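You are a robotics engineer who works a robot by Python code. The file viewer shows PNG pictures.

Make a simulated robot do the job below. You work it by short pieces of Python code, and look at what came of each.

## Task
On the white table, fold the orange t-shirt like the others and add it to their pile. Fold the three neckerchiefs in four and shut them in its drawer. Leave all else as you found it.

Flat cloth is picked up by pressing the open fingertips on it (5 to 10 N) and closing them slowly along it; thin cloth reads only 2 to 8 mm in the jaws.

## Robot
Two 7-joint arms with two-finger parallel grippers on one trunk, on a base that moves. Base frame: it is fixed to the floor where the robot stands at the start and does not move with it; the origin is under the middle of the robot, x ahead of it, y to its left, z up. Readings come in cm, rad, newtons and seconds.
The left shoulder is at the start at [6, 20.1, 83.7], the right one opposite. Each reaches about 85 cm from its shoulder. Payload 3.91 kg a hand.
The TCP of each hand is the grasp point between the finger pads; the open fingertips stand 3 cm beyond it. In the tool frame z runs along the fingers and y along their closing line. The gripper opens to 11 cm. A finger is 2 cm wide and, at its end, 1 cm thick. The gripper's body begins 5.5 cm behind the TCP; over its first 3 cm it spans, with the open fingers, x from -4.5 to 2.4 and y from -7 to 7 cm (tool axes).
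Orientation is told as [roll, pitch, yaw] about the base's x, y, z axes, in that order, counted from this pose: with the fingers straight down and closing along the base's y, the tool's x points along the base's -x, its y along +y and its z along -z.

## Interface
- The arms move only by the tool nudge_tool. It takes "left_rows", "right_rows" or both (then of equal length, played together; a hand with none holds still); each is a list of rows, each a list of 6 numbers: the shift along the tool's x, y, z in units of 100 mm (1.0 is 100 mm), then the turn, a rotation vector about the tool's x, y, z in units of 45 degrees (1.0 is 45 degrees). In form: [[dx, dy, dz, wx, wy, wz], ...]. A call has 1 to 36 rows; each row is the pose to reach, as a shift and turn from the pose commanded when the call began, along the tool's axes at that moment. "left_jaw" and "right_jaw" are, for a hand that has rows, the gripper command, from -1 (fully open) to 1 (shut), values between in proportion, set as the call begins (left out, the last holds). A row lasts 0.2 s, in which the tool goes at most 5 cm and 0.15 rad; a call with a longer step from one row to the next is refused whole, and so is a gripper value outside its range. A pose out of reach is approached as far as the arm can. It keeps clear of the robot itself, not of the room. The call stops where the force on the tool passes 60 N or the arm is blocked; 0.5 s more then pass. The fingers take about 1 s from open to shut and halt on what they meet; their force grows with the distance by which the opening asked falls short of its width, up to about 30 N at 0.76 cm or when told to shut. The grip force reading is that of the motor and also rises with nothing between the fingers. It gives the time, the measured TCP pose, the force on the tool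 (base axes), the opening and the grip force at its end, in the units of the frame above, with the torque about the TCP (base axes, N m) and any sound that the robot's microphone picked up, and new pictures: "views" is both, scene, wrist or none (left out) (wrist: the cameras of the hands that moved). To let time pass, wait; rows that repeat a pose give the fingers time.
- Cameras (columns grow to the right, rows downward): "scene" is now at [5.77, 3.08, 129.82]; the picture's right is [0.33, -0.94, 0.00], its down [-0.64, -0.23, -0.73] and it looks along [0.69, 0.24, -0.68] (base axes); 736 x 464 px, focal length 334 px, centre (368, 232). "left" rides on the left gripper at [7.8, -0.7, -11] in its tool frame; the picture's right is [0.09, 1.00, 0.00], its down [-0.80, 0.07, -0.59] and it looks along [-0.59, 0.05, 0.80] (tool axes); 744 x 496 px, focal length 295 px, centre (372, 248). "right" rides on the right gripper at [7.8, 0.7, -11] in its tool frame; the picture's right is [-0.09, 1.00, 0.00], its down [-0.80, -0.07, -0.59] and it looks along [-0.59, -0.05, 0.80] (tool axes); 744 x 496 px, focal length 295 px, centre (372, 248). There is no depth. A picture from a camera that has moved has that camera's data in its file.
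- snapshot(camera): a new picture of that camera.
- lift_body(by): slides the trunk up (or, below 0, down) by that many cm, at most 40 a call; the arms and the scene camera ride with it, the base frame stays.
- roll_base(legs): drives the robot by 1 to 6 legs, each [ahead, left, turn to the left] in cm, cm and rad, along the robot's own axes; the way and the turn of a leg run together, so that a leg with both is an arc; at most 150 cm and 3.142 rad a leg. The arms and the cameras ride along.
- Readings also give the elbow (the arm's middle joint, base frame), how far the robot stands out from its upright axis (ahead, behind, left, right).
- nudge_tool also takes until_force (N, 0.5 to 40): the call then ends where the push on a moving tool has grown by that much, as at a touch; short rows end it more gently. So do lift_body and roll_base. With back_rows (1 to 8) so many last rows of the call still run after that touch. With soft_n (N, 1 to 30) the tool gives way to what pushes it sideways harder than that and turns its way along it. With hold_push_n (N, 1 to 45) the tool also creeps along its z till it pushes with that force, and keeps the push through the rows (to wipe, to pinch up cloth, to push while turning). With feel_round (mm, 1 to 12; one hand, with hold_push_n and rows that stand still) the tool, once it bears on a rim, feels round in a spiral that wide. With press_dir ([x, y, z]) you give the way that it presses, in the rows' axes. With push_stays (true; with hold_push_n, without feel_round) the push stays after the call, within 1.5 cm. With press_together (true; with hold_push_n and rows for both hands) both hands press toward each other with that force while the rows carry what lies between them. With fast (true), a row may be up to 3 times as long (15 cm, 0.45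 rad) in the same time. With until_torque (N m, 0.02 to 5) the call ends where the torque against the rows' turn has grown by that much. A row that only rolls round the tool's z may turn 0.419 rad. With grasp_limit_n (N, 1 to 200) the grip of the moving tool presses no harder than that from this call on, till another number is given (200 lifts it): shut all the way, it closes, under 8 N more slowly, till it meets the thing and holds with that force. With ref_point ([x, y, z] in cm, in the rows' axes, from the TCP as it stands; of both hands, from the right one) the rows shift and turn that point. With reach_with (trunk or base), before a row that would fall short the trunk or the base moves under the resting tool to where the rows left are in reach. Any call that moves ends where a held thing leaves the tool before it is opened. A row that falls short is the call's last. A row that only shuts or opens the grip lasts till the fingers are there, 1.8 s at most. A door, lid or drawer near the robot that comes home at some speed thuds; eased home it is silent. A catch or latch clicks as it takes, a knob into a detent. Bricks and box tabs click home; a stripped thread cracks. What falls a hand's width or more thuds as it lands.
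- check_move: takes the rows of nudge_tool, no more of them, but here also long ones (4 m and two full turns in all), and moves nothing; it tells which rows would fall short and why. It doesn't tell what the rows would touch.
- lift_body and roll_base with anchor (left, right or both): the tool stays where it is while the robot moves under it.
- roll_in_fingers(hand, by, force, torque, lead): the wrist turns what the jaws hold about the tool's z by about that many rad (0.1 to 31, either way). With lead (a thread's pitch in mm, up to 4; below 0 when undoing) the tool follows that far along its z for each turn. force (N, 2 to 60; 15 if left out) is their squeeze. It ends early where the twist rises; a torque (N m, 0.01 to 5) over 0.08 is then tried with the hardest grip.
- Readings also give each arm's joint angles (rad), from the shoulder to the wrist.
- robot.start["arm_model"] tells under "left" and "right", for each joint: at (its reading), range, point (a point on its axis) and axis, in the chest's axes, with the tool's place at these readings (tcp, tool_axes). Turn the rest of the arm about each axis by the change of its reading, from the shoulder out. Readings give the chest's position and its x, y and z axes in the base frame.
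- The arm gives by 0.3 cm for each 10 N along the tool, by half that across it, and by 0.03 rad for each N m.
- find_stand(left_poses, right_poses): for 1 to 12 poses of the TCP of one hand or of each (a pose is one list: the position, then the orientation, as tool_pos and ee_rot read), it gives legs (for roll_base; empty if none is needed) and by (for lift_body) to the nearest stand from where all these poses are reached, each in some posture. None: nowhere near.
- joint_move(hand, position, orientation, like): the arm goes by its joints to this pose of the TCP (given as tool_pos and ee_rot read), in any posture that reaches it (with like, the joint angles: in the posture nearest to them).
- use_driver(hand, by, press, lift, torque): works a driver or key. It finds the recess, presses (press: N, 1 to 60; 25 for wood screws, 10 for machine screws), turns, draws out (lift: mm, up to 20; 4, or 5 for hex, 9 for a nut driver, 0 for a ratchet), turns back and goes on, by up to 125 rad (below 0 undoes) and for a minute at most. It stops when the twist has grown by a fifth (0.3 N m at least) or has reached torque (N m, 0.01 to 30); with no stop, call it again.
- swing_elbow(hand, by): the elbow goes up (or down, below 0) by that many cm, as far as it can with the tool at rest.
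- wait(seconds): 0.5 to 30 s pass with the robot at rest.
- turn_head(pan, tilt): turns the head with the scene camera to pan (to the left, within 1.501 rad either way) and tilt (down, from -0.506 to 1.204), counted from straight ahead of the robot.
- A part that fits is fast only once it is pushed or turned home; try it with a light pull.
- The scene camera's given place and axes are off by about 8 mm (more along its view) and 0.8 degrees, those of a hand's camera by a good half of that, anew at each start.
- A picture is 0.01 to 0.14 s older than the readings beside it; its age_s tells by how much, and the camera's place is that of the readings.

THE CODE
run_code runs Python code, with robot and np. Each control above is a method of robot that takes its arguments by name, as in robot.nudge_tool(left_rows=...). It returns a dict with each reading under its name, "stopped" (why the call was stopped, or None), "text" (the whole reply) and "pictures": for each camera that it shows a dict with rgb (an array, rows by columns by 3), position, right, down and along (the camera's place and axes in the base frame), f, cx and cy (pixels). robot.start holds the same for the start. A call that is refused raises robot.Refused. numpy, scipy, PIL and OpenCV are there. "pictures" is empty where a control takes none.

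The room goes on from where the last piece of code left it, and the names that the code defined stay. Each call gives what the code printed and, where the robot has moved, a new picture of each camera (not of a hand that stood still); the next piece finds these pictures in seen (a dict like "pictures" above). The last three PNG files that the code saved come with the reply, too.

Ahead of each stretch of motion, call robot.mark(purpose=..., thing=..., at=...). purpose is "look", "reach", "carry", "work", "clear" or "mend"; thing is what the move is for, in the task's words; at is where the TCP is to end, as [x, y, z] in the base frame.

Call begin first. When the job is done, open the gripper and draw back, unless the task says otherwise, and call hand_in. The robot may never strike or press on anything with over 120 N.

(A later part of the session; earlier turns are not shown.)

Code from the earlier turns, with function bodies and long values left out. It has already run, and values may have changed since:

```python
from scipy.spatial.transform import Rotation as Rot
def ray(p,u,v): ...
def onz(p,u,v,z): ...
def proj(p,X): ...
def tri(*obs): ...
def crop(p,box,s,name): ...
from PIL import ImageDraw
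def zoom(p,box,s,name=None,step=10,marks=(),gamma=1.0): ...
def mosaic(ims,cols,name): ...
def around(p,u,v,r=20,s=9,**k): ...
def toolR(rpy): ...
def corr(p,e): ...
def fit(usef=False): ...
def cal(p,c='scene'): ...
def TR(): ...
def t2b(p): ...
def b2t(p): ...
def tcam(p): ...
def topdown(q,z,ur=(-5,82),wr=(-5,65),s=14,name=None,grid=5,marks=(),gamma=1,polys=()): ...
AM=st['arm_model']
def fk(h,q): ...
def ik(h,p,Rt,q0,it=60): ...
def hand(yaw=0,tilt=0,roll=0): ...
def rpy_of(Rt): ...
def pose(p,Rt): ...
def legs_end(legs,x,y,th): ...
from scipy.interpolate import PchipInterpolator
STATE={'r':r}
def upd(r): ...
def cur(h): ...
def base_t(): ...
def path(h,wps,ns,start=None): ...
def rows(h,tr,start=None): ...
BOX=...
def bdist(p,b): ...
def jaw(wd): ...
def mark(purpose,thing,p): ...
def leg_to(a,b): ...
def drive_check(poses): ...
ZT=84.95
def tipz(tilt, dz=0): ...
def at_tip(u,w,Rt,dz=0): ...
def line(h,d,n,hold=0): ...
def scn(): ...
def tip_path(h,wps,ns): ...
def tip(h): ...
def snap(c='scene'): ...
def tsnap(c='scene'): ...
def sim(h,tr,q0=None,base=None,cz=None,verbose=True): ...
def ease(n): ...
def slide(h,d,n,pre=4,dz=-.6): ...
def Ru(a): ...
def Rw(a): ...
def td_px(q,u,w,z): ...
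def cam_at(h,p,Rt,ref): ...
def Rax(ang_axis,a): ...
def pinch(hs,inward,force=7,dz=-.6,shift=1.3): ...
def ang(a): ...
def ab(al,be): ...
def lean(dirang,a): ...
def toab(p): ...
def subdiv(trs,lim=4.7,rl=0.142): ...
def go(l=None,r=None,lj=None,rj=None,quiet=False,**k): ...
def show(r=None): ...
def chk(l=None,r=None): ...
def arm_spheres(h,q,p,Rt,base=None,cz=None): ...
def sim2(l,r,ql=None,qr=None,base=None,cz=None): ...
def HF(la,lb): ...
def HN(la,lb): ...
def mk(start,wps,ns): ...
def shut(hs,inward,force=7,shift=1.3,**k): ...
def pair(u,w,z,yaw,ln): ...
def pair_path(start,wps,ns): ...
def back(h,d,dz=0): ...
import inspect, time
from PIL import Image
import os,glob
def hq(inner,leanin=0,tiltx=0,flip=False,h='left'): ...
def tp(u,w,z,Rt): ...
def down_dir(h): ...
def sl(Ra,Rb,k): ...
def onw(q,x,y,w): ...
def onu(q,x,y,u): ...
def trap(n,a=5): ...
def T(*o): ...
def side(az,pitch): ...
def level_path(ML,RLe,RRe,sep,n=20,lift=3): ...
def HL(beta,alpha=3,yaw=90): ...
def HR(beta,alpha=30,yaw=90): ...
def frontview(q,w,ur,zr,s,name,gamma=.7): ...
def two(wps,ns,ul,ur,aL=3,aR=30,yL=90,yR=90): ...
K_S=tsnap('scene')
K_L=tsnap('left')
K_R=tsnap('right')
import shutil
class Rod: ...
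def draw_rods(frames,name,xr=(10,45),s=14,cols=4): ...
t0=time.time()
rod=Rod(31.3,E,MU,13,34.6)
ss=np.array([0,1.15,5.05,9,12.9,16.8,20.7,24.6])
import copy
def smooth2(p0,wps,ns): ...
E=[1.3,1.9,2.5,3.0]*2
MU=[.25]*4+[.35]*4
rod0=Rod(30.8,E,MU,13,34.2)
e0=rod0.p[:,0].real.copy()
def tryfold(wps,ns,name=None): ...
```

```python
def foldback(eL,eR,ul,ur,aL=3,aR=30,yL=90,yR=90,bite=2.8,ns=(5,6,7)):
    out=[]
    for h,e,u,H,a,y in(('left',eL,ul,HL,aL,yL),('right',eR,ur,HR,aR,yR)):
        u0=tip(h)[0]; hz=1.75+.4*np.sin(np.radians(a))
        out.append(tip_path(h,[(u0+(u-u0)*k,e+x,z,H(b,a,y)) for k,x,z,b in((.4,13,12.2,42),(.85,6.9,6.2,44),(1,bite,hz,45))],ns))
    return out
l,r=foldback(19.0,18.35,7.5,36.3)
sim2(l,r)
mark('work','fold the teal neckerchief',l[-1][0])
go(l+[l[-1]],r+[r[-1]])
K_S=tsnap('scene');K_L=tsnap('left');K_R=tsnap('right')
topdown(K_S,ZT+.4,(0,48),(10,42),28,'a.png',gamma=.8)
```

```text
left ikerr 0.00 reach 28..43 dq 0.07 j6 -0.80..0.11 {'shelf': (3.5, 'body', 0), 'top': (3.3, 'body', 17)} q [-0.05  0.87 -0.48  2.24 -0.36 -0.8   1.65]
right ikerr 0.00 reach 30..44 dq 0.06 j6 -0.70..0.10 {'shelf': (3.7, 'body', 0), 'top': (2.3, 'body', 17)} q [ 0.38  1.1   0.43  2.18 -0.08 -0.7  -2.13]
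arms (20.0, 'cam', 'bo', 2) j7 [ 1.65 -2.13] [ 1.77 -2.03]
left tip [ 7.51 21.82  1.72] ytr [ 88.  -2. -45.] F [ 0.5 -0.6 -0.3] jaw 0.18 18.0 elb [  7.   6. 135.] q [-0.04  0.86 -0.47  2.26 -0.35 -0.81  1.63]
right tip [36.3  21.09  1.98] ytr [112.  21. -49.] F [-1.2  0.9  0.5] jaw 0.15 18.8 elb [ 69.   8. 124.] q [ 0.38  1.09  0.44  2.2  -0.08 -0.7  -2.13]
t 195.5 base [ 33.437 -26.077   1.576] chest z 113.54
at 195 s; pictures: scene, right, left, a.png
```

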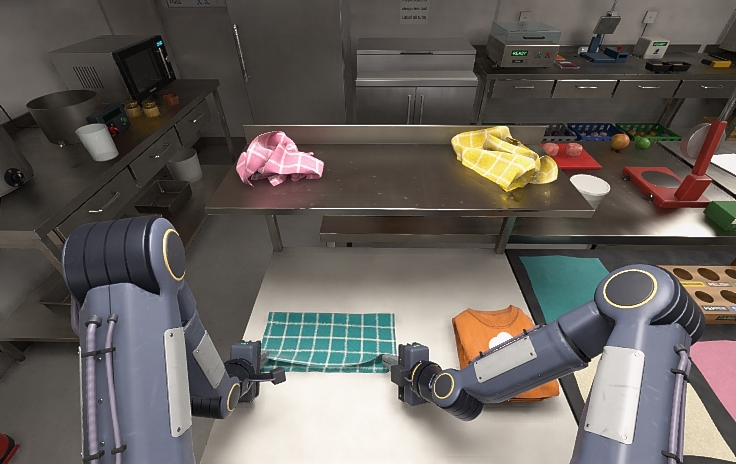

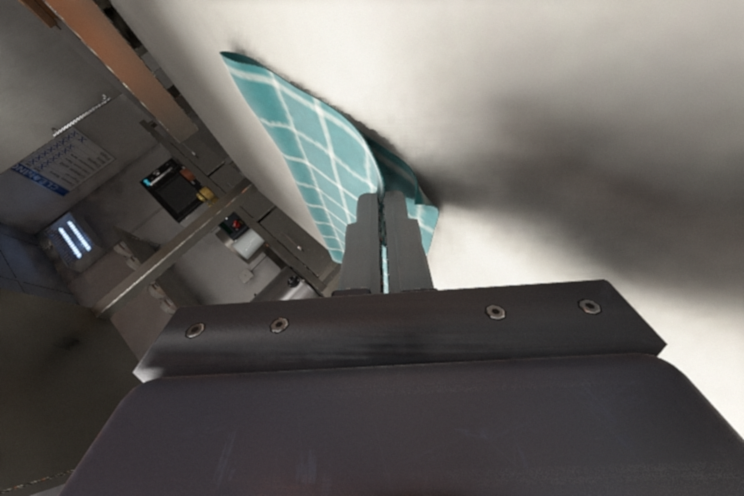

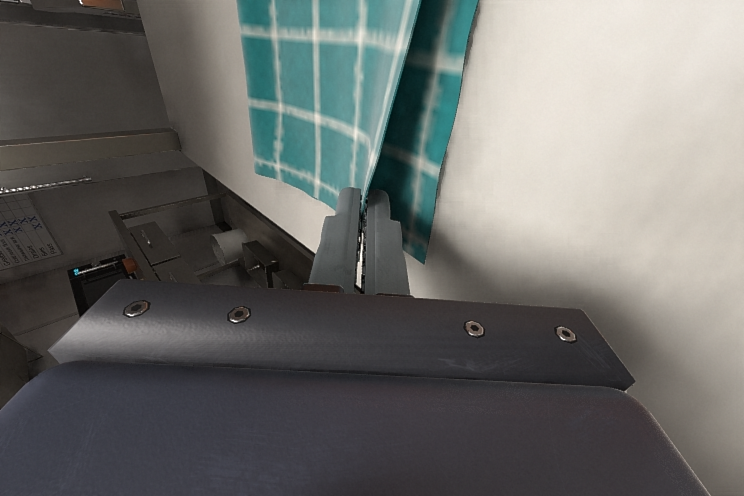

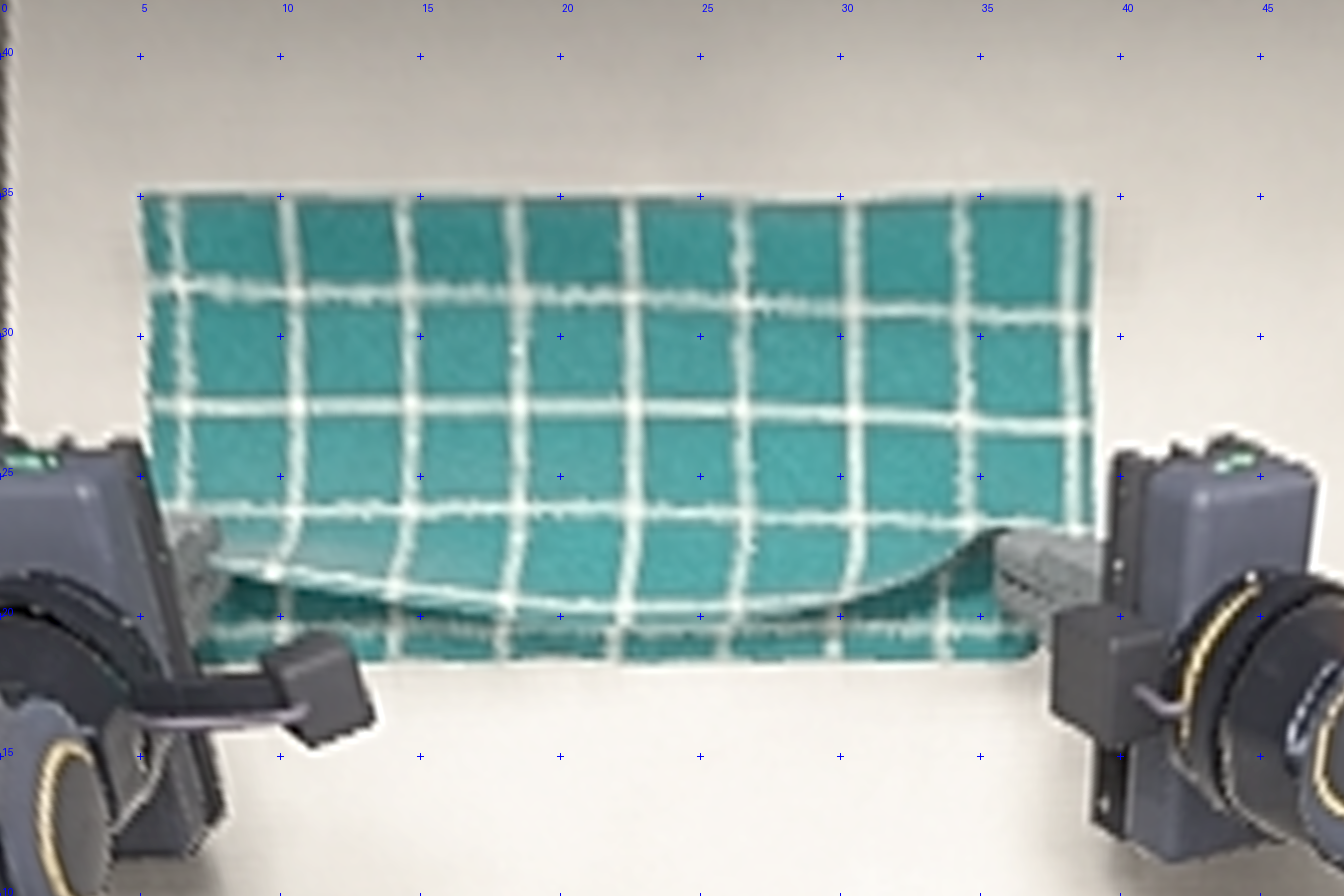

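```python
def H2(tilt,ln,yaw): return Rw(ln)@Ru(tilt)@hand(yaw)   # ln>0: fingers toward +u
def fold2(u0,u1,wn,wf,tn,tf,yf,start=None):
    L=u1-u0; out={}
    for h,w,t,y in(('left',wn,tn,0),('right',wf,tf,yf)):
        st=tp(u0,w,ZT+.7,H2(t,1.5,y))
        out[h]=[st]+mk(st,[(u0+.12*L,w,6,H2(t,0,y)),(u0+.33*L,w,11.5,H2(t,-10,y)),(u0+.55*L,w,12.2,H2(t,-25,y)),(u1-4.1,w,6.4,H2(t,-40,y)),(u1,w,2.2,H2(t,-43,y))],[3,4,4,6,5])
    return out['left'],out['right']
qL0=np.array([-.45,.3,0,1.8,0,1.2,.3]);qR0=qL0.copy()
for bu in (25,21):
  for tn,tf,yf in((28,18,180),(38,18,0)):
    l,r=fold2(7.5,35.7,20,33.3,tn,tf,yf); B=(bu,-26,np.pi/2)
    qr0=qR0.copy(); qr0[6]=-2 if yf==180 else .8
    ql=sim('left',[l[0]]*3,qL0,B,None,False);qr=sim('right',[r[0]]*3,qr0,B,None,False)
    print(bu,tn,tf,yf); sim2(l,r,ql,qr,B)
```

```text
25 28 18 180
left ikerr 0.00 reach 30..55 dq 0.12 j6 -0.37..1.09 {'top': (3.0, 'body', 22)} q [-1.33  1.68 -0.74  1.14 -0.18  1.09  0.94]
right ikerr 0.00 reach 46..60 dq 0.10 j6 0.38..0.90 {'shelf': (2.0, 'wrist', 8), 'top': (3.2, 'body', 22)} q [ 0.68  1.2   0.78  1.5  -0.57  0.46 -2.97]
arms (0.9, 'el', 'sh', 22) j7 [ 0.6  -2.97] [ 0.94 -2.2 ]
25 38 18 0
left ikerr 0.00 reach 27..52 dq 0.12 j6 -0.71..0.90 {'top': (2.2, 'body', 22)} q [-1.52  1.79 -0.92  1.29  0.01  0.9   0.89]
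right ikerr 0.00 reach 46..60 dq 0.10 j6 0.37..0.88 {'shelf': (2.0, 'wrist', 8), 'top': (3.6, 'body', 22)} q [ 0.58  1.13  0.62  1.5  -0.21  0.41 -0.09]
arms (-4.8, 'el', 'sh', 22) j7 [ 0.62 -0.09] [0.89 0.91]
21 28 18 180
left ikerr 0.00 reach 30..58 dq 0.11 j6 -0.34..1.24 {'top': (3.0, 'body', 22)} q [-1.27  1.72 -0.66  0.93 -0.25  1.24  0.98]
right ikerr 0.00 reach 46..58 dq 0.12 j6 0.43..0.79 {'shelf': (2.0, 'wrist', 8), 'top': (3.2, 'body', 22)} q [ 0.8   1.24  0.9   1.47 -0.68  0.57 -2.97]
arms (1.4, 'el', 'sh', 22) j7 [ 0.75 -2.97] [ 0.98 -2.2 ]
21 38 18 0
left ikerr 0.00 reach 28..55 dq 0.12 j6 -0.65..1.04 {'top': (2.2, 'body', 22)} q [-1.46  1.79 -0.85  1.1  -0.1   1.04  0.96]
right ikerr 0.00 reach 46..58 dq 0.11 j6 0.42..0.78 {'shelf': (2.0, 'wrist', 8), 'top': (3.6, 'body', 22)} q [ 0.66  1.11  0.63  1.47 -0.16  0.49 -0.19]
arms (-4.0, 'el', 'sh', 22) j7 [ 0.78 -0.19] [0.96 0.9 ]
at 195 s; pictures: none, as the robot has not moved
```

```python
import io,contextlib
def ev(l,r,ql,qr,B,cz=None):
    cz=cz or STATE['r']['chest position'][2]; Rb=Rot.from_euler('z',B[2]).as_matrix(); ob=np.array([B[0],B[1],cz]); em=0;w=(99,);js=[];rm=0
    for i,(a,b) in enumerate(zip(l,r)):
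        ql,e1,r1,p1=ik('left',Rb.T@(a[0]-ob),Rb.T@a[1],ql); qr,e2,r2,p2=ik('right',Rb.T@(b[0]-ob),Rb.T@b[1],qr); em=max(em,e1,e2,r1*30,r2*30); js.append(np.r_[ql,qr])
        rm=max(rm,np.linalg.norm(p1[5]-p1[1]),np.linalg.norm(p2[5]-p2[1]))
        A=arm_spheres('left',ql,*a,B,cz);Bq=arm_spheres('right',qr,*b,B,cz)
        D=np.linalg.norm(np.array([x[1] for x in A])[:,None]-np.array([x[1] for x in Bq])[None],axis=2)-np.array([x[2] for x in A])[:,None]-np.array([x[2] for x in Bq])[None]
        k=np.unravel_index(D.argmin(),D.shape)
        if D.min()<w[0]: w=(round(float(D.min()),1),A[k[0]][0],Bq[k[1]][0],i)
    js=np.array(js); return dict(err=round(float(em),2),reach=round(float(rm)),arms=w,j7=np.abs(js[:,[6,13]]).max(0).round(2),q2=js[:,[1,8]].max(0).round(2),dq=round(float(np.abs(np.diff(js,axis=0)).max()),2)),ql,qr
l,r=fold2(7.5,35.7,20,33.3,28,20,180)
for hd in (90,105,115,125):
  for bu in (25,32,39,46):
    a=np.radians(hd-90); B=(bu,min(-26,-(24*np.sin(a)+18.5*np.cos(a))-4),np.radians(hd))
    qr0=qR0.copy();qr0[6]=-2
    _,ql,qr=ev([l[0]]*3,[r[0]]*3,qL0,qr0,B)
    print(hd,bu,round(B[1],1),ev(l,r,ql,qr,B)[0])
```

```text
90 25 -26 {'err': 0.0, 'reach': 60, 'arms': (0.9, 'el', 'sh', 22), 'j7': array([0.94, 2.97]), 'q2': array([1.68, 1.5 ]), 'dq': 0.12}
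90 32 -26 {'err': 0.0, 'reach': 64, 'arms': (-0.8, 'el', 'sh', 22), 'j7': array([0.8 , 2.93]), 'q2': array([1.68, 1.77]), 'dq': 0.17}
90 39 -26 {'err': 30.27, 'reach': 65, 'arms': (-5.3, 'bo', 'fo', 2), 'j7': array([0.56, 2.82]), 'q2': array([1.74, 2.03]), 'dq': 0.45}
90 46 -26 {'err': 33.59, 'reach': 65, 'arms': (-4.3, 'bo', 'fo', 5), 'j7': array([0.49, 2.93]), 'q2': array([1.77, 2.03]), 'dq': 0.39}
105 25 -28.1 {'err': 0.0, 'reach': 60, 'arms': (-2.1, 'el', 'sh', 22), 'j7': array([0.87, 2.97]), 'q2': array([1.78, 1.32]), 'dq': 0.13}
105 32 -28.1 {'err': 0.0, 'reach': 61, 'arms': (-1.8, 'el', 'sh', 22), 'j7': array([0.81, 2.97]), 'q2': array([1.71, 1.49]), 'dq': 0.13}
105 39 -28.1 {'err': 2.65, 'reach': 65, 'arms': (-3.8, 'bo', 'fo', 0), 'j7': array([0.71, 2.76]), 'q2': array([1.69, 1.97]), 'dq': 0.25}
105 46 -28.1 {'err': 31.84, 'reach': 65, 'arms': (-4.6, 'bo', 'fo', 3), 'j7': array([0.57, 2.66]), 'q2': array([1.7 , 2.03]), 'dq': 0.36}
115 25 -30.9 {'err': 0.0, 'reach': 64, 'arms': (-2.6, 'el', 'sh', 21), 'j7': array([0.79, 2.97]), 'q2': array([1.92, 1.22]), 'dq': 0.15}
115 32 -30.9 {'err': 0.0, 'reach': 59, 'arms': (-2.4, 'el', 'sh', 22), 'j7': array([0.79, 2.97]), 'q2': array([1.76, 1.38]), 'dq': 0.13}
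115 39 -30.9 {'err': 0.0, 'reach': 64, 'arms': (-1.3, 'el', 'sh', 22), 'j7': array([0.75, 2.88]), 'q2': array([1.7 , 1.65]), 'dq': 0.16}
115 46 -30.9 {'err': 31.89, 'reach': 65, 'arms': (-4.0, 'bo', 'fo', 3), 'j7': array([0.68, 2.68]), 'q2': array([1.67, 2.03]), 'dq': 0.37}
125 25 -32.9 {'err': 12.74, 'reach': 65, 'arms': (-3.3, 'el', 'sh', 18), 'j7': array([0.7 , 2.97]), 'q2': array([2.03, 1.14]), 'dq': 0.2}
125 32 -32.9 {'err': 0.0, 'reach': 63, 'arms': (-3.7, 'el', 'sh', 22), 'j7': array([0.72, 2.97]), 'q2': array([1.86, 1.25]), 'dq': 0.15}
125 39 -32.9 {'err': 0.0, 'reach': 62, 'arms': (-2.1, 'el', 'sh', 22), 'j7': array([0.73, 2.97]), 'q2': array([1.75, 1.45]), 'dq': 0.14}
125 46 -32.9 {'err': 13.15, 'reach': 65, 'arms': (-4.4, 'bo', 'fo', 0), 'j7': array([0.7 , 2.78]), 'q2': array([1.69, 1.91]), 'dq': 0.31}
at 195 s; pictures: none, as the robot has not moved
```

```python
def fold2(u0,u1,wn,wf,tn,tf,yf,far='right',le=25,yn=0):
    L=u1-u0; sg=np.sign(L); out={}
    for h,w,t,y in(('left' if far=='right' else 'right',wn,tn,yn),(far,wf,tf,yf)):
        st=tp(u0,w,ZT+.7,H2(t,1.5*sg,y))
        out[h]=[st]+mk(st,[(u0+.12*L,w,6,H2(t,0,y)),(u0+.33*L,w,11,H2(t,-sg*.25*le,y)),(u0+.55*L,w,11.8,H2(t,-sg*.6*le,y)),(u1-sg*4.1,w,6,H2(t,-sg*.93*le,y)),(u1,w,1.7,H2(t,-sg*le,y))],[3,4,4,6,5])
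    return out['left'],out['right']
for wn,wf,tn,tf in((20,33.3,24,20),(4,17.3,4,0)):
 for dirn in (1,-1):
  for far in('right','left'):
    l,r=fold2(*((7.5,35.7) if dirn>0 else (36.2,8)),wn,wf,tn,tf,180,far)
    for bu in (16,22,28,33.4):
        B=(bu,-26,np.pi/2); q0={h:qL0.copy() for h in('left','right')}; q0[far][6]=-2.3
        _,ql,qr=ev([l[0]]*3,[r[0]]*3,q0['left'],q0['right'],B)
        e=ev(l,r,ql,qr,B)[0]
        if e['err']<1: print(wn,dirn,far,bu,e)
```

```text
20 1 right 16 {'err': 0.0, 'reach': 58, 'arms': (0.4, 'fo', 'fo', 0), 'j7': array([1.08, 2.97]), 'q2': array([1.6 , 1.32]), 'dq': 0.09}
20 1 right 22 {'err': 0.0, 'reach': 58, 'arms': (0.6, 'fo', 'fo', 0), 'j7': array([1.04, 2.97]), 'q2': array([1.51, 1.43]), 'dq': 0.09}
20 1 right 28 {'err': 0.0, 'reach': 62, 'arms': (1.0, 'fo', 'fo', 0), 'j7': array([0.95, 2.81]), 'q2': array([1.46, 1.59]), 'dq': 0.11}
20 1 left 22 {'err': 0.0, 'reach': 63, 'arms': (0.7, 'fo', 'wr', 12), 'j7': array([2.63, 1.24]), 'q2': array([1.69, 1.3 ]), 'dq': 0.11}
20 1 left 28 {'err': 0.0, 'reach': 59, 'arms': (0.1, 'fo', 'fo', 22), 'j7': array([2.8 , 1.25]), 'q2': array([1.52, 1.39]), 'dq': 0.08}
20 1 left 33.4 {'err': 0.0, 'reach': 56, 'arms': (-0.7, 'fo', 'fo', 22), 'j7': array([2.97, 1.25]), 'q2': array([1.43, 1.5 ]), 'dq': 0.08}
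20 -1 right 16 {'err': 0.0, 'reach': 59, 'arms': (0.2, 'fo', 'fo', 21), 'j7': array([1.25, 2.79]), 'q2': array([1.39, 1.53]), 'dq': 0.08}
20 -1 right 22 {'err': 0.0, 'reach': 63, 'arms': (0.7, 'wr', 'fo', 11), 'j7': array([1.24, 2.62]), 'q2': array([1.3 , 1.71]), 'dq': 0.11}
20 -1 left 16 {'err': 0.0, 'reach': 61, 'arms': (1.0, 'fo', 'fo', 0), 'j7': array([2.82, 0.96]), 'q2': array([1.58, 1.46]), 'dq': 0.11}
20 -1 left 22 {'err': 0.0, 'reach': 58, 'arms': (0.6, 'fo', 'fo', 0), 'j7': array([2.97, 1.05]), 'q2': array([1.43, 1.51]), 'dq': 0.09}
20 -1 left 28 {'err': 0.0, 'reach': 58, 'arms': (0.5, 'fo', 'fo', 0), 'j7': array([2.97, 1.08]), 'q2': array([1.31, 1.61]), 'dq': 0.1}
20 -1 left 33.4 {'err': 0.0, 'reach': 63, 'arms': (-0.2, 'fo', 'wr', 22), 'j7': array([2.97, 1.07]), 'q2': array([1.23, 1.78]), 'dq': 0.12}
4 1 right 16 {'err': 0.0, 'reach': 55, 'arms': (2.5, 'wr', 'fo', 12), 'j7': array([1.23, 2.97]), 'q2': array([1.46, 1.17]), 'dq': 0.14}
4 1 right 22 {'err': 0.0, 'reach': 52, 'arms': (2.7, 'fo', 'fo', 0), 'j7': array([1.21, 2.97]), 'q2': array([1.34, 1.27]), 'dq': 0.1}
4 1 right 28 {'err': 0.0, 'reach': 56, 'arms': (2.9, 'fo', 'fo', 0), 'j7': array([1.17, 2.96]), 'q2': array([1.25, 1.39]), 'dq': 0.11}
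4 1 right 33.4 {'err': 0.0, 'reach': 60, 'arms': (3.3, 'wr', 'fo', 7), 'j7': array([1.12, 2.81]), 'q2': array([1.19, 1.54]), 'dq': 0.15}
4 1 left 16 {'err': 0.0, 'reach': 62, 'arms': (2.7, 'fo', 'wr', 11), 'j7': array([2.55, 1.17]), 'q2': array([1.67, 1.07]), 'dq': 0.15}
4 1 left 22 {'err': 0.0, 'reach': 58, 'arms': (2.6, 'fo', 'wr', 9), 'j7': array([2.69, 1.2 ]), 'q2': array([1.48, 1.16]), 'dq': 0.14}
4 1 left 28 {'err': 0.0, 'reach': 53, 'arms': (2.4, 'fo', 'wr', 7), 'j7': array([2.85, 1.23]), 'q2': array([1.35, 1.26]), 'dq': 0.11}
4 1 left 33.4 {'err': 0.0, 'reach': 52, 'arms': (2.0, 'up', 'fo', 0), 'j7': array([2.97, 1.24]), 'q2': array([1.26, 1.36]), 'dq': 0.08}
4 -1 right 16 {'err': 0.0, 'reach': 54, 'arms': (2.5, 'wr', 'fo', 9), 'j7': array([1.23, 2.84]), 'q2': array([1.25, 1.36]), 'dq': 0.11}
4 -1 right 22 {'err': 0.0, 'reach': 58, 'arms': (2.6, 'wr', 'fo', 7), 'j7': array([1.2 , 2.68]), 'q2': array([1.15, 1.49]), 'dq': 0.14}
4 -1 right 28 {'err': 0.0, 'reach': 63, 'arms': (2.7, 'wr', 'fo', 9), 'j7': array([1.17, 2.54]), 'q2': array([1.07, 1.69]), 'dq': 0.15}
4 -1 left 16 {'err': 0.0, 'reach': 56, 'arms': (2.9, 'fo', 'fo', 0), 'j7': array([2.97, 1.17]), 'q2': array([1.38, 1.25]), 'dq': 0.11}
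4 -1 left 22 {'err': 0.0, 'reach': 51, 'arms': (2.7, 'fo', 'fo', 0), 'j7': array([2.97, 1.21]), 'q2': array([1.26, 1.35]), 'dq': 0.1}
4 -1 left 28 {'err': 0.0, 'reach': 55, 'arms': (2.5, 'fo', 'wr', 13), 'j7': array([2.97, 1.23]), 'q2': array([1.16, 1.47]), 'dq': 0.15}
4 -1 left 33.4 {'err': 0.0, 'reach': 60, 'arms': (0.8, 'fo', 'wr', 22), 'j7': array([2.97, 1.23]), 'q2': array([1.08, 1.62]), 'dq': 0.16}
at 195 s; pictures: none, as the robot has not moved
```

```python
def release_wps(h,out=0):
    p,Rt=cur(h); t=p+Rt@[0,0,3.]
    return [tp(t[0],t[1]-.3,t[2]+.3,Rt),tp(t[0]+out*.3,t[1]-1.5,t[2]+.4,Rt),tp(t[0]+out,t[1]-4.5,t[2]+1.3,Rt)],[2,2,3]
TN,TF_,YN,YF=33,20,0,170
RLp=H2(TN,1.5,YN);RRp=H2(TF_,1.5,YF); SH=6.4
wl,nl=release_wps('left',-.5);wr_,nr=release_wps('right',1.5)
l=path('left',wl+[tp(9,14,ZT+8,sl(cur('left')[1],RLp,.45)),tp(6.3+SH,17,ZT+6,RLp)],nl+[7,9])
r=path('right',wr_+[tp(31,22,ZT+10,sl(cur('right')[1],RRp,.45)),tp(6.3+SH,31.5,ZT+6,RRp)],nr+[7,9])
ql,qr=sim2(l,r); print(robot.check_move(left_rows=rows('left',l),right_rows=rows('right',r))['text'])
B=(33.44-SH,-26.08,np.pi/2)
l2,r2=fold2(7.5,35.7,20.3,33.5,TN,TF_,YF,'right',25,YN)
print(ev(l2,r2,ql,qr,B)[0]); sim2(l2,r2,ql,qr,B)
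```

```text
left ikerr 0.00 reach 21..28 dq 0.07 j6 -0.89..-0.50 {'top': (3.4, 'body', 0)} q [-0.7   0.85 -0.91  2.37 -0.57 -0.5   0.68]
right ikerr 0.00 reach 25..60 dq 0.24 j6 -0.79..0.94 {'top': (2.5, 'body', 0)} q [-0.99  1.55 -0.77  0.78  0.34  0.94 -2.31]
arms (-1.3, 'fo', 'fo', 22) j7 [ 0.68 -2.56] [ 1.63 -2.13]
every row is in reach
{'err': 0.0, 'reach': 61, 'arms': (-4.3, 'fo', 'el', 5), 'j7': array([1.07, 2.97]), 'q2': array([1.52, 1.66]), 'dq': 0.11}
left ikerr 0.00 reach 28..47 dq 0.23 j6 -0.58..0.59 {} q [-1.37  1.52 -0.74  1.52 -0.17  0.59  1.07]
right ikerr 0.00 reach 46..61 dq 0.11 j6 0.25..0.89 {'shelf': (2.6, 'wrist', 11)} q [ 0.09  0.99  0.12  1.56 -0.02  0.25 -2.97]
arms (-4.3, 'fo', 'el', 5) j7 [ 0.71 -2.97] [ 1.07 -2.32]
at 196 s; pictures: scene
```

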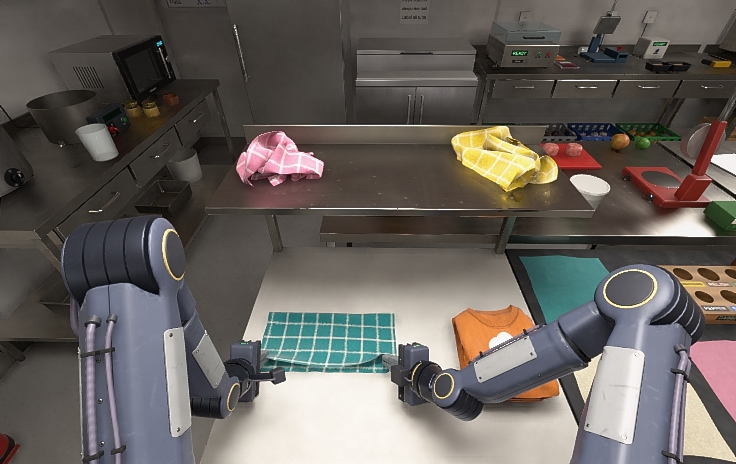

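```python
def ikq3(h,pr,q0,q3,B=None,cz=None):
    B=B or base_t(); cz=cz or STATE['r']['chest position'][2]; Rb=Rot.from_euler('z',B[2]).as_matrix(); p=Rb.T@(pr[0]-[B[0],B[1],cz]); Rt=Rb.T@pr[1]
    q=np.array(q0,float); rg=np.array(AM[h]['range'])
    for _ in range(200):
        q[2]+=np.clip(q3-q[2],-.05,.05)
        x,Rx,pts,axs=fk(h,q); e=np.r_[(p-x)/30,Rot.from_matrix(Rt@Rx.T).as_rotvec()]
        if np.linalg.norm(e)<1e-4 and abs(q[2]-q3)<1e-6: break
        J=np.r_[np.cross(axs,x-pts).T/30,axs.T]; J[:,2]=0
        dq=J.T@np.linalg.solve(J@J.T+1e-3*np.eye(6),e); n=np.abs(dq).max()
        if n>.3: dq*=.3/n
        q=np.clip(q+dq,rg[:,0]+.03,rg[:,1]-.03)
    return q,float(np.linalg.norm(e)*30),(Rb@pts[3]+[B[0],B[1],cz]).round(0)
print(AM['left']['range'])
for q3l in(-.6,-.2,.2,.6):
  for q3r in(-.5,-.1,.3):
    a,ea,ela=ikq3('left',l2[0],ql,q3l,B); b,eb,elb=ikq3('right',r2[0],qr,q3r,B)
    e,a2,b2=ev(l2,r2,a,b,B); print(q3l,q3r,round(ea,1),round(eb,1),ela,elb,e)
```

```text
[[-2.25147, 2.25147], [-1.46608, 2.05949], [-2.56563, 2.56563], [0.03491, 2.6529], [-2.86234, 2.86234], [-2.00713, 2.00713], [-3.00197, 3.00197]]
-0.6 -0.5 0.0 0.0 [ 11.   5. 136.] [ 23.   3. 121.] {'err': 0.0, 'reach': 61, 'arms': (-0.9, 'fo', 'up', 22), 'j7': array([0.74, 2.97]), 'q2': array([1.64, 1.61]), 'dq': 0.13}
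-0.6 -0.1 0.0 0.0 [ 11.   5. 136.] [ 27.   6. 121.] {'err': 0.0, 'reach': 61, 'arms': (-0.6, 'el', 'sh', 22), 'j7': array([0.74, 2.61]), 'q2': array([1.64, 1.56]), 'dq': 0.13}
-0.6 0.3 0.0 0.0 [ 11.   5. 136.] [ 30.   8. 120.] {'err': 0.0, 'reach': 61, 'arms': (-0.6, 'el', 'sh', 22), 'j7': array([0.74, 2.25]), 'q2': array([1.64, 1.58]), 'dq': 0.13}
-0.2 -0.5 0.0 0.0 [  1.   5. 136.] [ 23.   3. 121.] {'err': 0.0, 'reach': 61, 'arms': (-6.2, 'el', 'sh', 22), 'j7': array([0.64, 2.97]), 'q2': array([1.91, 1.61]), 'dq': 0.2}
-0.2 -0.1 0.0 0.0 [  1.   5. 136.] [ 27.   6. 121.] {'err': 0.0, 'reach': 61, 'arms': (-6.2, 'el', 'sh', 22), 'j7': array([0.64, 2.61]), 'q2': array([1.91, 1.56]), 'dq': 0.2}
-0.2 0.3 0.0 0.0 [  1.   5. 136.] [ 30.   8. 120.] {'err': 0.0, 'reach': 61, 'arms': (-6.2, 'el', 'sh', 22), 'j7': array([0.64, 2.25]), 'q2': array([1.91, 1.58]), 'dq': 0.2}
0.2 -0.5 0.0 0.0 [ -7.   4. 133.] [ 23.   3. 121.] {'err': 0.0, 'reach': 61, 'arms': (3.3, 'wr', 'fo', 3), 'j7': array([1.4 , 2.97]), 'q2': array([1.33, 1.61]), 'dq': 0.15}
0.2 -0.1 0.0 0.0 [ -7.   4. 133.] [ 27.   6. 121.] {'err': 0.0, 'reach': 61, 'arms': (5.1, 'bo', 'bo', 22), 'j7': array([1.4 , 2.61]), 'q2': array([1.33, 1.56]), 'dq': 0.15}
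0.2 0.3 0.0 0.0 [ -7.   4. 133.] [ 30.   8. 120.] {'err': 0.0, 'reach': 61, 'arms': (5.1, 'bo', 'bo', 22), 'j7': array([1.4 , 2.25]), 'q2': array([1.33, 1.58]), 'dq': 0.15}
0.6 -0.5 0.0 0.0 [-15.   2. 127.] [ 23.   3. 121.] {'err': 0.0, 'reach': 61, 'arms': (3.3, 'wr', 'fo', 3), 'j7': array([1.4 , 2.97]), 'q2': array([1.44, 1.61]), 'dq': 0.1}
0.6 -0.1 0.0 0.0 [-15.   2. 127.] [ 27.   6. 121.] {'err': 0.0, 'reach': 61, 'arms': (5.1, 'bo', 'bo', 22), 'j7': array([1.4 , 2.61]), 'q2': array([1.44, 1.56]), 'dq': 0.1}
0.6 0.3 0.0 0.0 [-15.   2. 127.] [ 30.   8. 120.] {'err': 0.0, 'reach': 61, 'arms': (5.1, 'bo', 'bo', 22), 'j7': array([1.4 , 2.25]), 'q2': array([1.44, 1.58]), 'dq': 0.1}
at 196 s; pictures: none, as the robot has not moved
```

```python
Rl=cur('left')[1];Rr=cur('right')[1]
l=path('left',wl+[tp(8,14,ZT+9,Rl)],nl+[4]); r=path('right',wr_+[tp(38,14.5,ZT+9,Rr)],nr+[4])
mark('clear','teal neckerchief',l[-1][0])
go(l,r,lj=jaw(1.6),rj=jaw(1.6))
mark('reach','left end of the teal neckerchief',l[-1][0]-[SH,0,0])
show(upd(robot.roll_base(legs=[leg_to(base_t(),(27.3,-26,np.pi/2))])))
K_S=tsnap('scene')
topdown(K_S,ZT+.4,(0,48),(10,42),28,'a.png',gamma=.8)
```

```text
left tip [ 7.93 13.96  9.01] ytr [ 88.  -2. -45.] F [-0.1 -0.7 -0.3] jaw 1.59 0.1 elb [  5.  -3. 142.] q [-0.14  0.53 -0.58  2.56 -0.4  -0.77  1.56]
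right tip [37.88 14.46  9.01] ytr [112.  21. -49.] F [-0.3  0.1  0.5] jaw 1.55 0.1 elb [ 71.   3. 132.] q [ 0.4   0.84  0.52  2.49  0.03 -0.76 -2.1 ]
t 198.2 base [ 33.446 -26.082   1.576] chest z 113.58
left tip [ 2.18 14.22  9.01] ytr [ 88.  -2. -45.] F [-0.3 -0.3 -0.1] jaw 1.59 0.2 elb [ -0.  -3. 142.] q [-0.14  0.53 -0.58  2.56 -0.4  -0.77  1.56]
right tip [32.12 14.6   8.96] ytr [112.  21. -49.] F [-0.7  0.7  0.6] jaw 1.55 0.1 elb [ 65.   3. 131.] q [ 0.4   0.84  0.52  2.49  0.02 -0.76 -2.1 ]
t 199.5 base [ 27.215 -25.563   1.572] chest z 113.59
at 199 s; pictures: scene, right, left, a.png
```

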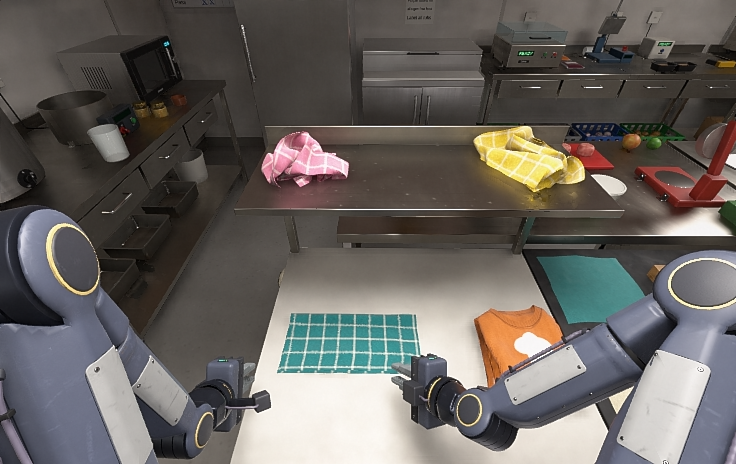

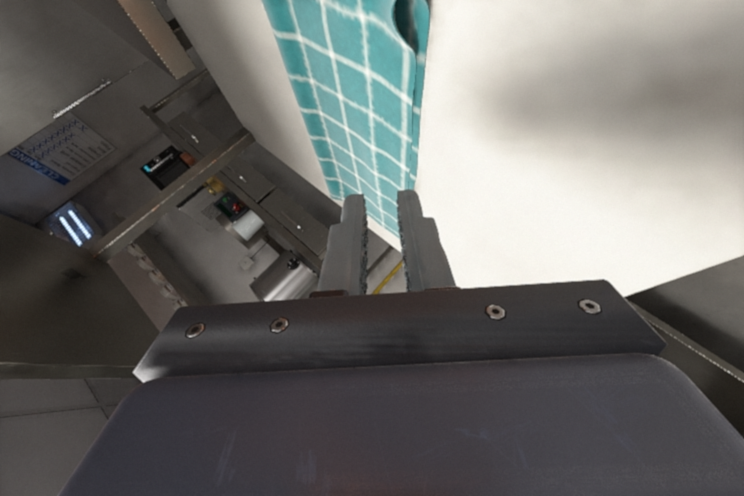

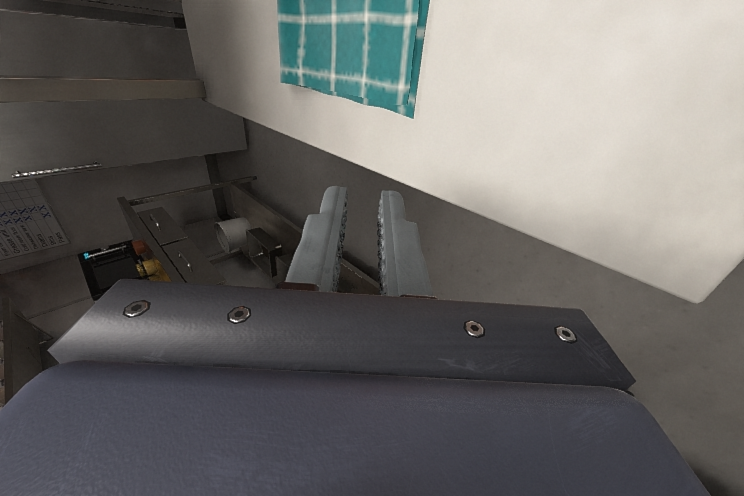

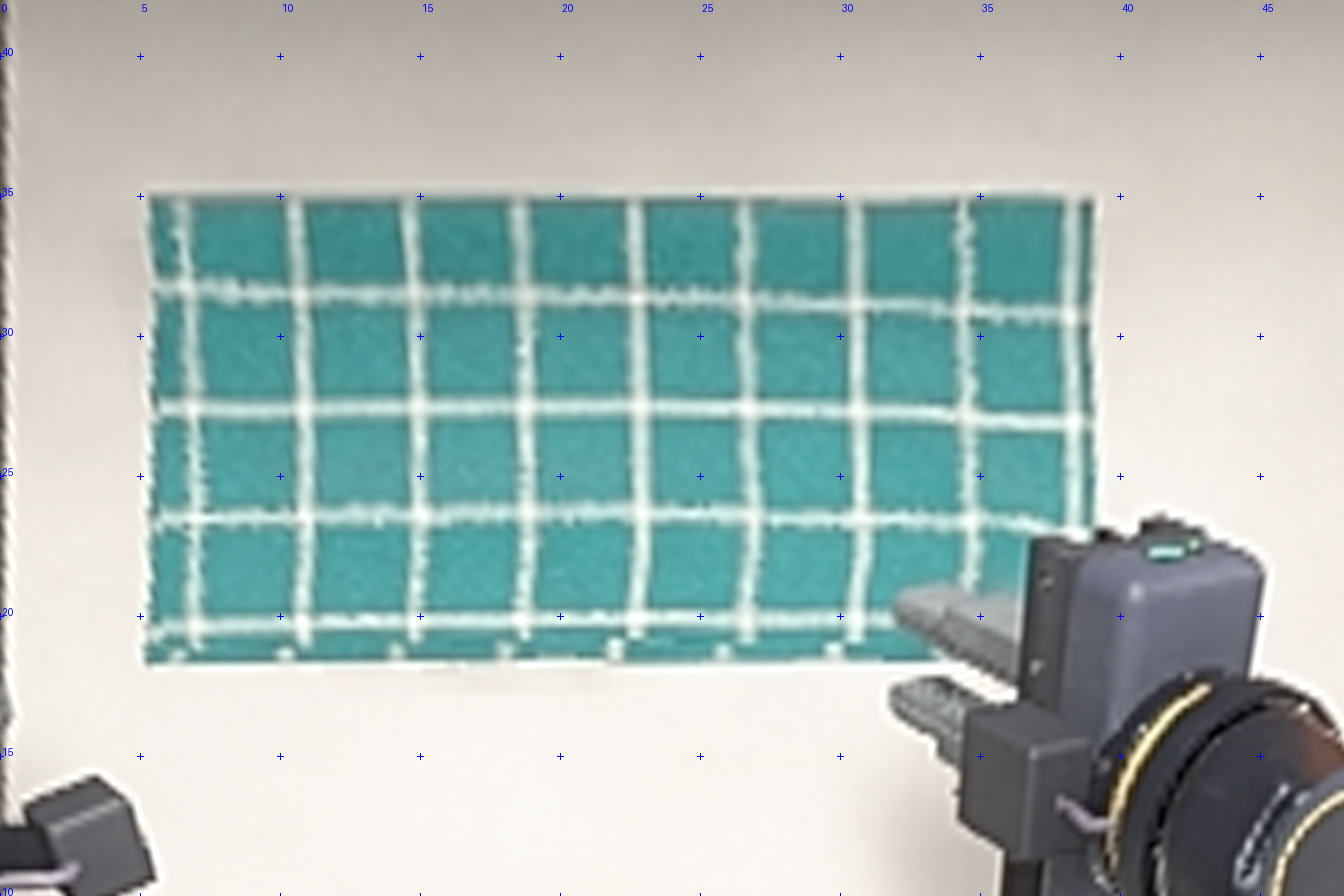

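```python
def fkt(h,q,B=None,cz=None):
    B=B or base_t(); cz=cz or STATE['r']['chest position'][2]; Rb=Rot.from_euler('z',B[2]).as_matrix(); x,Rx,_,_=fk(h,q); return Rb@x+[B[0],B[1],cz],Rb@Rx
def clear2(ql,qr):
    A=arm_spheres('left',ql,*fkt('left',ql));Bq=arm_spheres('right',qr,*fkt('right',qr))
    D=np.linalg.norm(np.array([x[1] for x in A])[:,None]-np.array([x[1] for x in Bq])[None],axis=2)-np.array([x[2] for x in A])[:,None]-np.array([x[2] for x in Bq])[None]
    return float(D.min())
def jline(h,qa,qb,qo):
    lo=99;cl=99;wb={}
    for k in np.linspace(0,1,21):
        q=qa+(qb-qa)*k; p,Rt=fkt(h,q); lo=min(lo,(p+Rt@[0,0,3])[2]-ZT); cl=min(cl,clear2(q,qo) if h=='left' else clear2(qo,q))
        for n,c,rad in arm_spheres(h,q,p,Rt):
            for bn,b in BOX.items():
                d=bdist(c,b)-rad
                if d<wb.get(bn,(99,))[0]: wb[bn]=(round(float(d),1),n)
    print(h,'lowest tip %.1f arms %.1f'%(lo,cl),{k:v for k,v in wb.items() if v[0]<6},'dq',(qb-qa).round(2))
Q=lambda h: np.array(STATE['r'][h+'_joint angles'])
BOX['pile']=([53.5,10.5,84],[72.5,34,92.3])
TN,TF_,YN,YF=27,20,0,176
l2,r2=fold2(7.5,36.2,20.6,33.7,TN,TF_,YF,'right',25,YN)
RLp=H2(TN,2,YN);RRp=H2(TF_,2,YF)
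preL=tp(*(np.array([6.4,20.6,ZT+.8])-RLp[:,2]*6.5),RLp);preR=tp(*(np.array([6.5,33.7,ZT+.7])-RRp[:,2]*6.5),RRp)
qa,ea,_=ikq3('left',preL,ql,.45); qb,eb,_=ikq3('right',preR,qr,.1); print(qa.round(2),ea,qb.round(2),eb)
jline('left',Q('left'),qa,Q('right')); jline('right',Q('right'),qb,qa)
print(ev([preL]+l2,[preR]+r2,qa,qb,base_t())[0]); sim2(l2,r2,qa,qb)
```

```text
[ 0.46  0.58  0.45  2.3   1.11 -0.51 -1.4 ] 0.0022646341875068123 [-0.7   1.44  0.1   0.78 -0.73  1.03 -2.  ] 3.7629722623407586e-05
left lowest tip 5.9 arms 18.5 {'top': (5.2, 'fi')} dq [ 0.6   0.05  1.03 -0.27  1.51  0.26 -2.97]
right lowest tip 1.7 arms 4.3 {'top': (1.0, 'fi')} dq [-1.11  0.6  -0.42 -1.71 -0.76  1.79  0.1 ]
{'err': 0.0, 'reach': 61, 'arms': (3.5, 'wr', 'fo', 8), 'j7': array([1.52, 2.54]), 'q2': array([1.38, 1.56]), 'dq': 0.26}
left ikerr 0.00 reach 30..49 dq 0.26 j6 -1.33..-0.62 {} q [-0.54  1.38  0.44  1.44  1.66 -1.33 -1.49]
right ikerr 0.00 reach 46..61 dq 0.12 j6 0.30..0.95 {'shelf': (2.4, 'wrist', 10)} q [ 0.26  1.02  0.36  1.57 -0.69  0.3  -2.54]
arms (3.5, 'wr', 'fo', 7) j7 [-1.52 -2.54] [-1.29 -2.02]
at 199 s; pictures: none, as the robot has not moved
```

```python
preR=tp(*(np.array([6.5,33.7,ZT+.7])-RRp[:,2]*10),RRp)
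q0=qa.copy(); q0[4]-=np.pi; q0[5]*=-1; q0[6]+=np.pi
qa,ea,_=ikq3('left',preL,q0,.45); qb,eb,_=ikq3('right',preR,qb,.1); print(qa.round(2),ea,qb.round(2),eb)
jline('left',Q('left'),qa,Q('right')); jline('right',Q('right'),qb,qa)
print(ev([preL]+l2,[preR]+r2,qa,qb,base_t())[0])
def jm(h,pr,q):
    P=pose(*pr); r=upd(robot.joint_move(hand=h,position=P[:3],orientation=P[3:],like=[float(x) for x in q])); return r
```

```text
[ 0.46  0.58  0.45  2.3  -2.03  0.51  1.74] 3.3748633907258136e-05 [-0.73  1.36  0.1   0.83 -0.72  1.06 -1.99] 0.001716708494312268
left lowest tip 3.3 arms 17.7 {'top': (2.7, 'fi')} dq [ 0.6   0.05  1.03 -0.27 -1.63  1.28  0.18]
right lowest tip 3.5 arms 3.6 {'shelf': (5.6, 'cam'), 'top': (2.8, 'fi')} dq [-1.13  0.52 -0.42 -1.65 -0.74  1.82  0.11]
{'err': 0.0, 'reach': 61, 'arms': (3.5, 'wr', 'fo', 8), 'j7': array([1.85, 2.54]), 'q2': array([1.38, 1.56]), 'dq': 0.26}
at 199 s; pictures: none, as the robot has not moved
```

```python
mark('reach','left end of the teal neckerchief',preL[0]); r=jm('left',preL,qa)
mark('reach','left end of the teal neckerchief',preR[0]); r=jm('right',preR,qb); show(r)
K_S=tsnap('scene');K_L=tsnap('left');K_R=tsnap('right')
topdown(K_S,ZT+.4,(0,48),(10,42),28,'a.png',gamma=.8)
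topdown(K_L,ZT+.35,(0,20),(14,38),40,'b.png',grid=2,gamma=.8)
topdown(K_R,ZT+.35,(0,20),(14,38),40,'c.png',grid=2,gamma=.8)
```

```text
left tip [ 6.17 17.63  6.57] ytr [ 1. 27. -3.] F [-0.  -0.3 -0.2] jaw 1.59 0.0 elb [-10.  -4. 138.] q [ 0.48  0.57  0.46  2.3  -2.02  0.5   1.72]
right tip [ 6.18 30.3  10.05] ytr [176. -20.   1.] F [0.2 0.6 0.1] jaw 1.55 0.2 elb [ 29.   5. 128.] q [-0.74  1.36  0.09  0.83 -0.7   1.06 -1.99]
t 205.9 base [ 27.215 -25.563   1.572] chest z 113.62
at 206 s; pictures: scene, right, left, a.png, b.png, c.png
```

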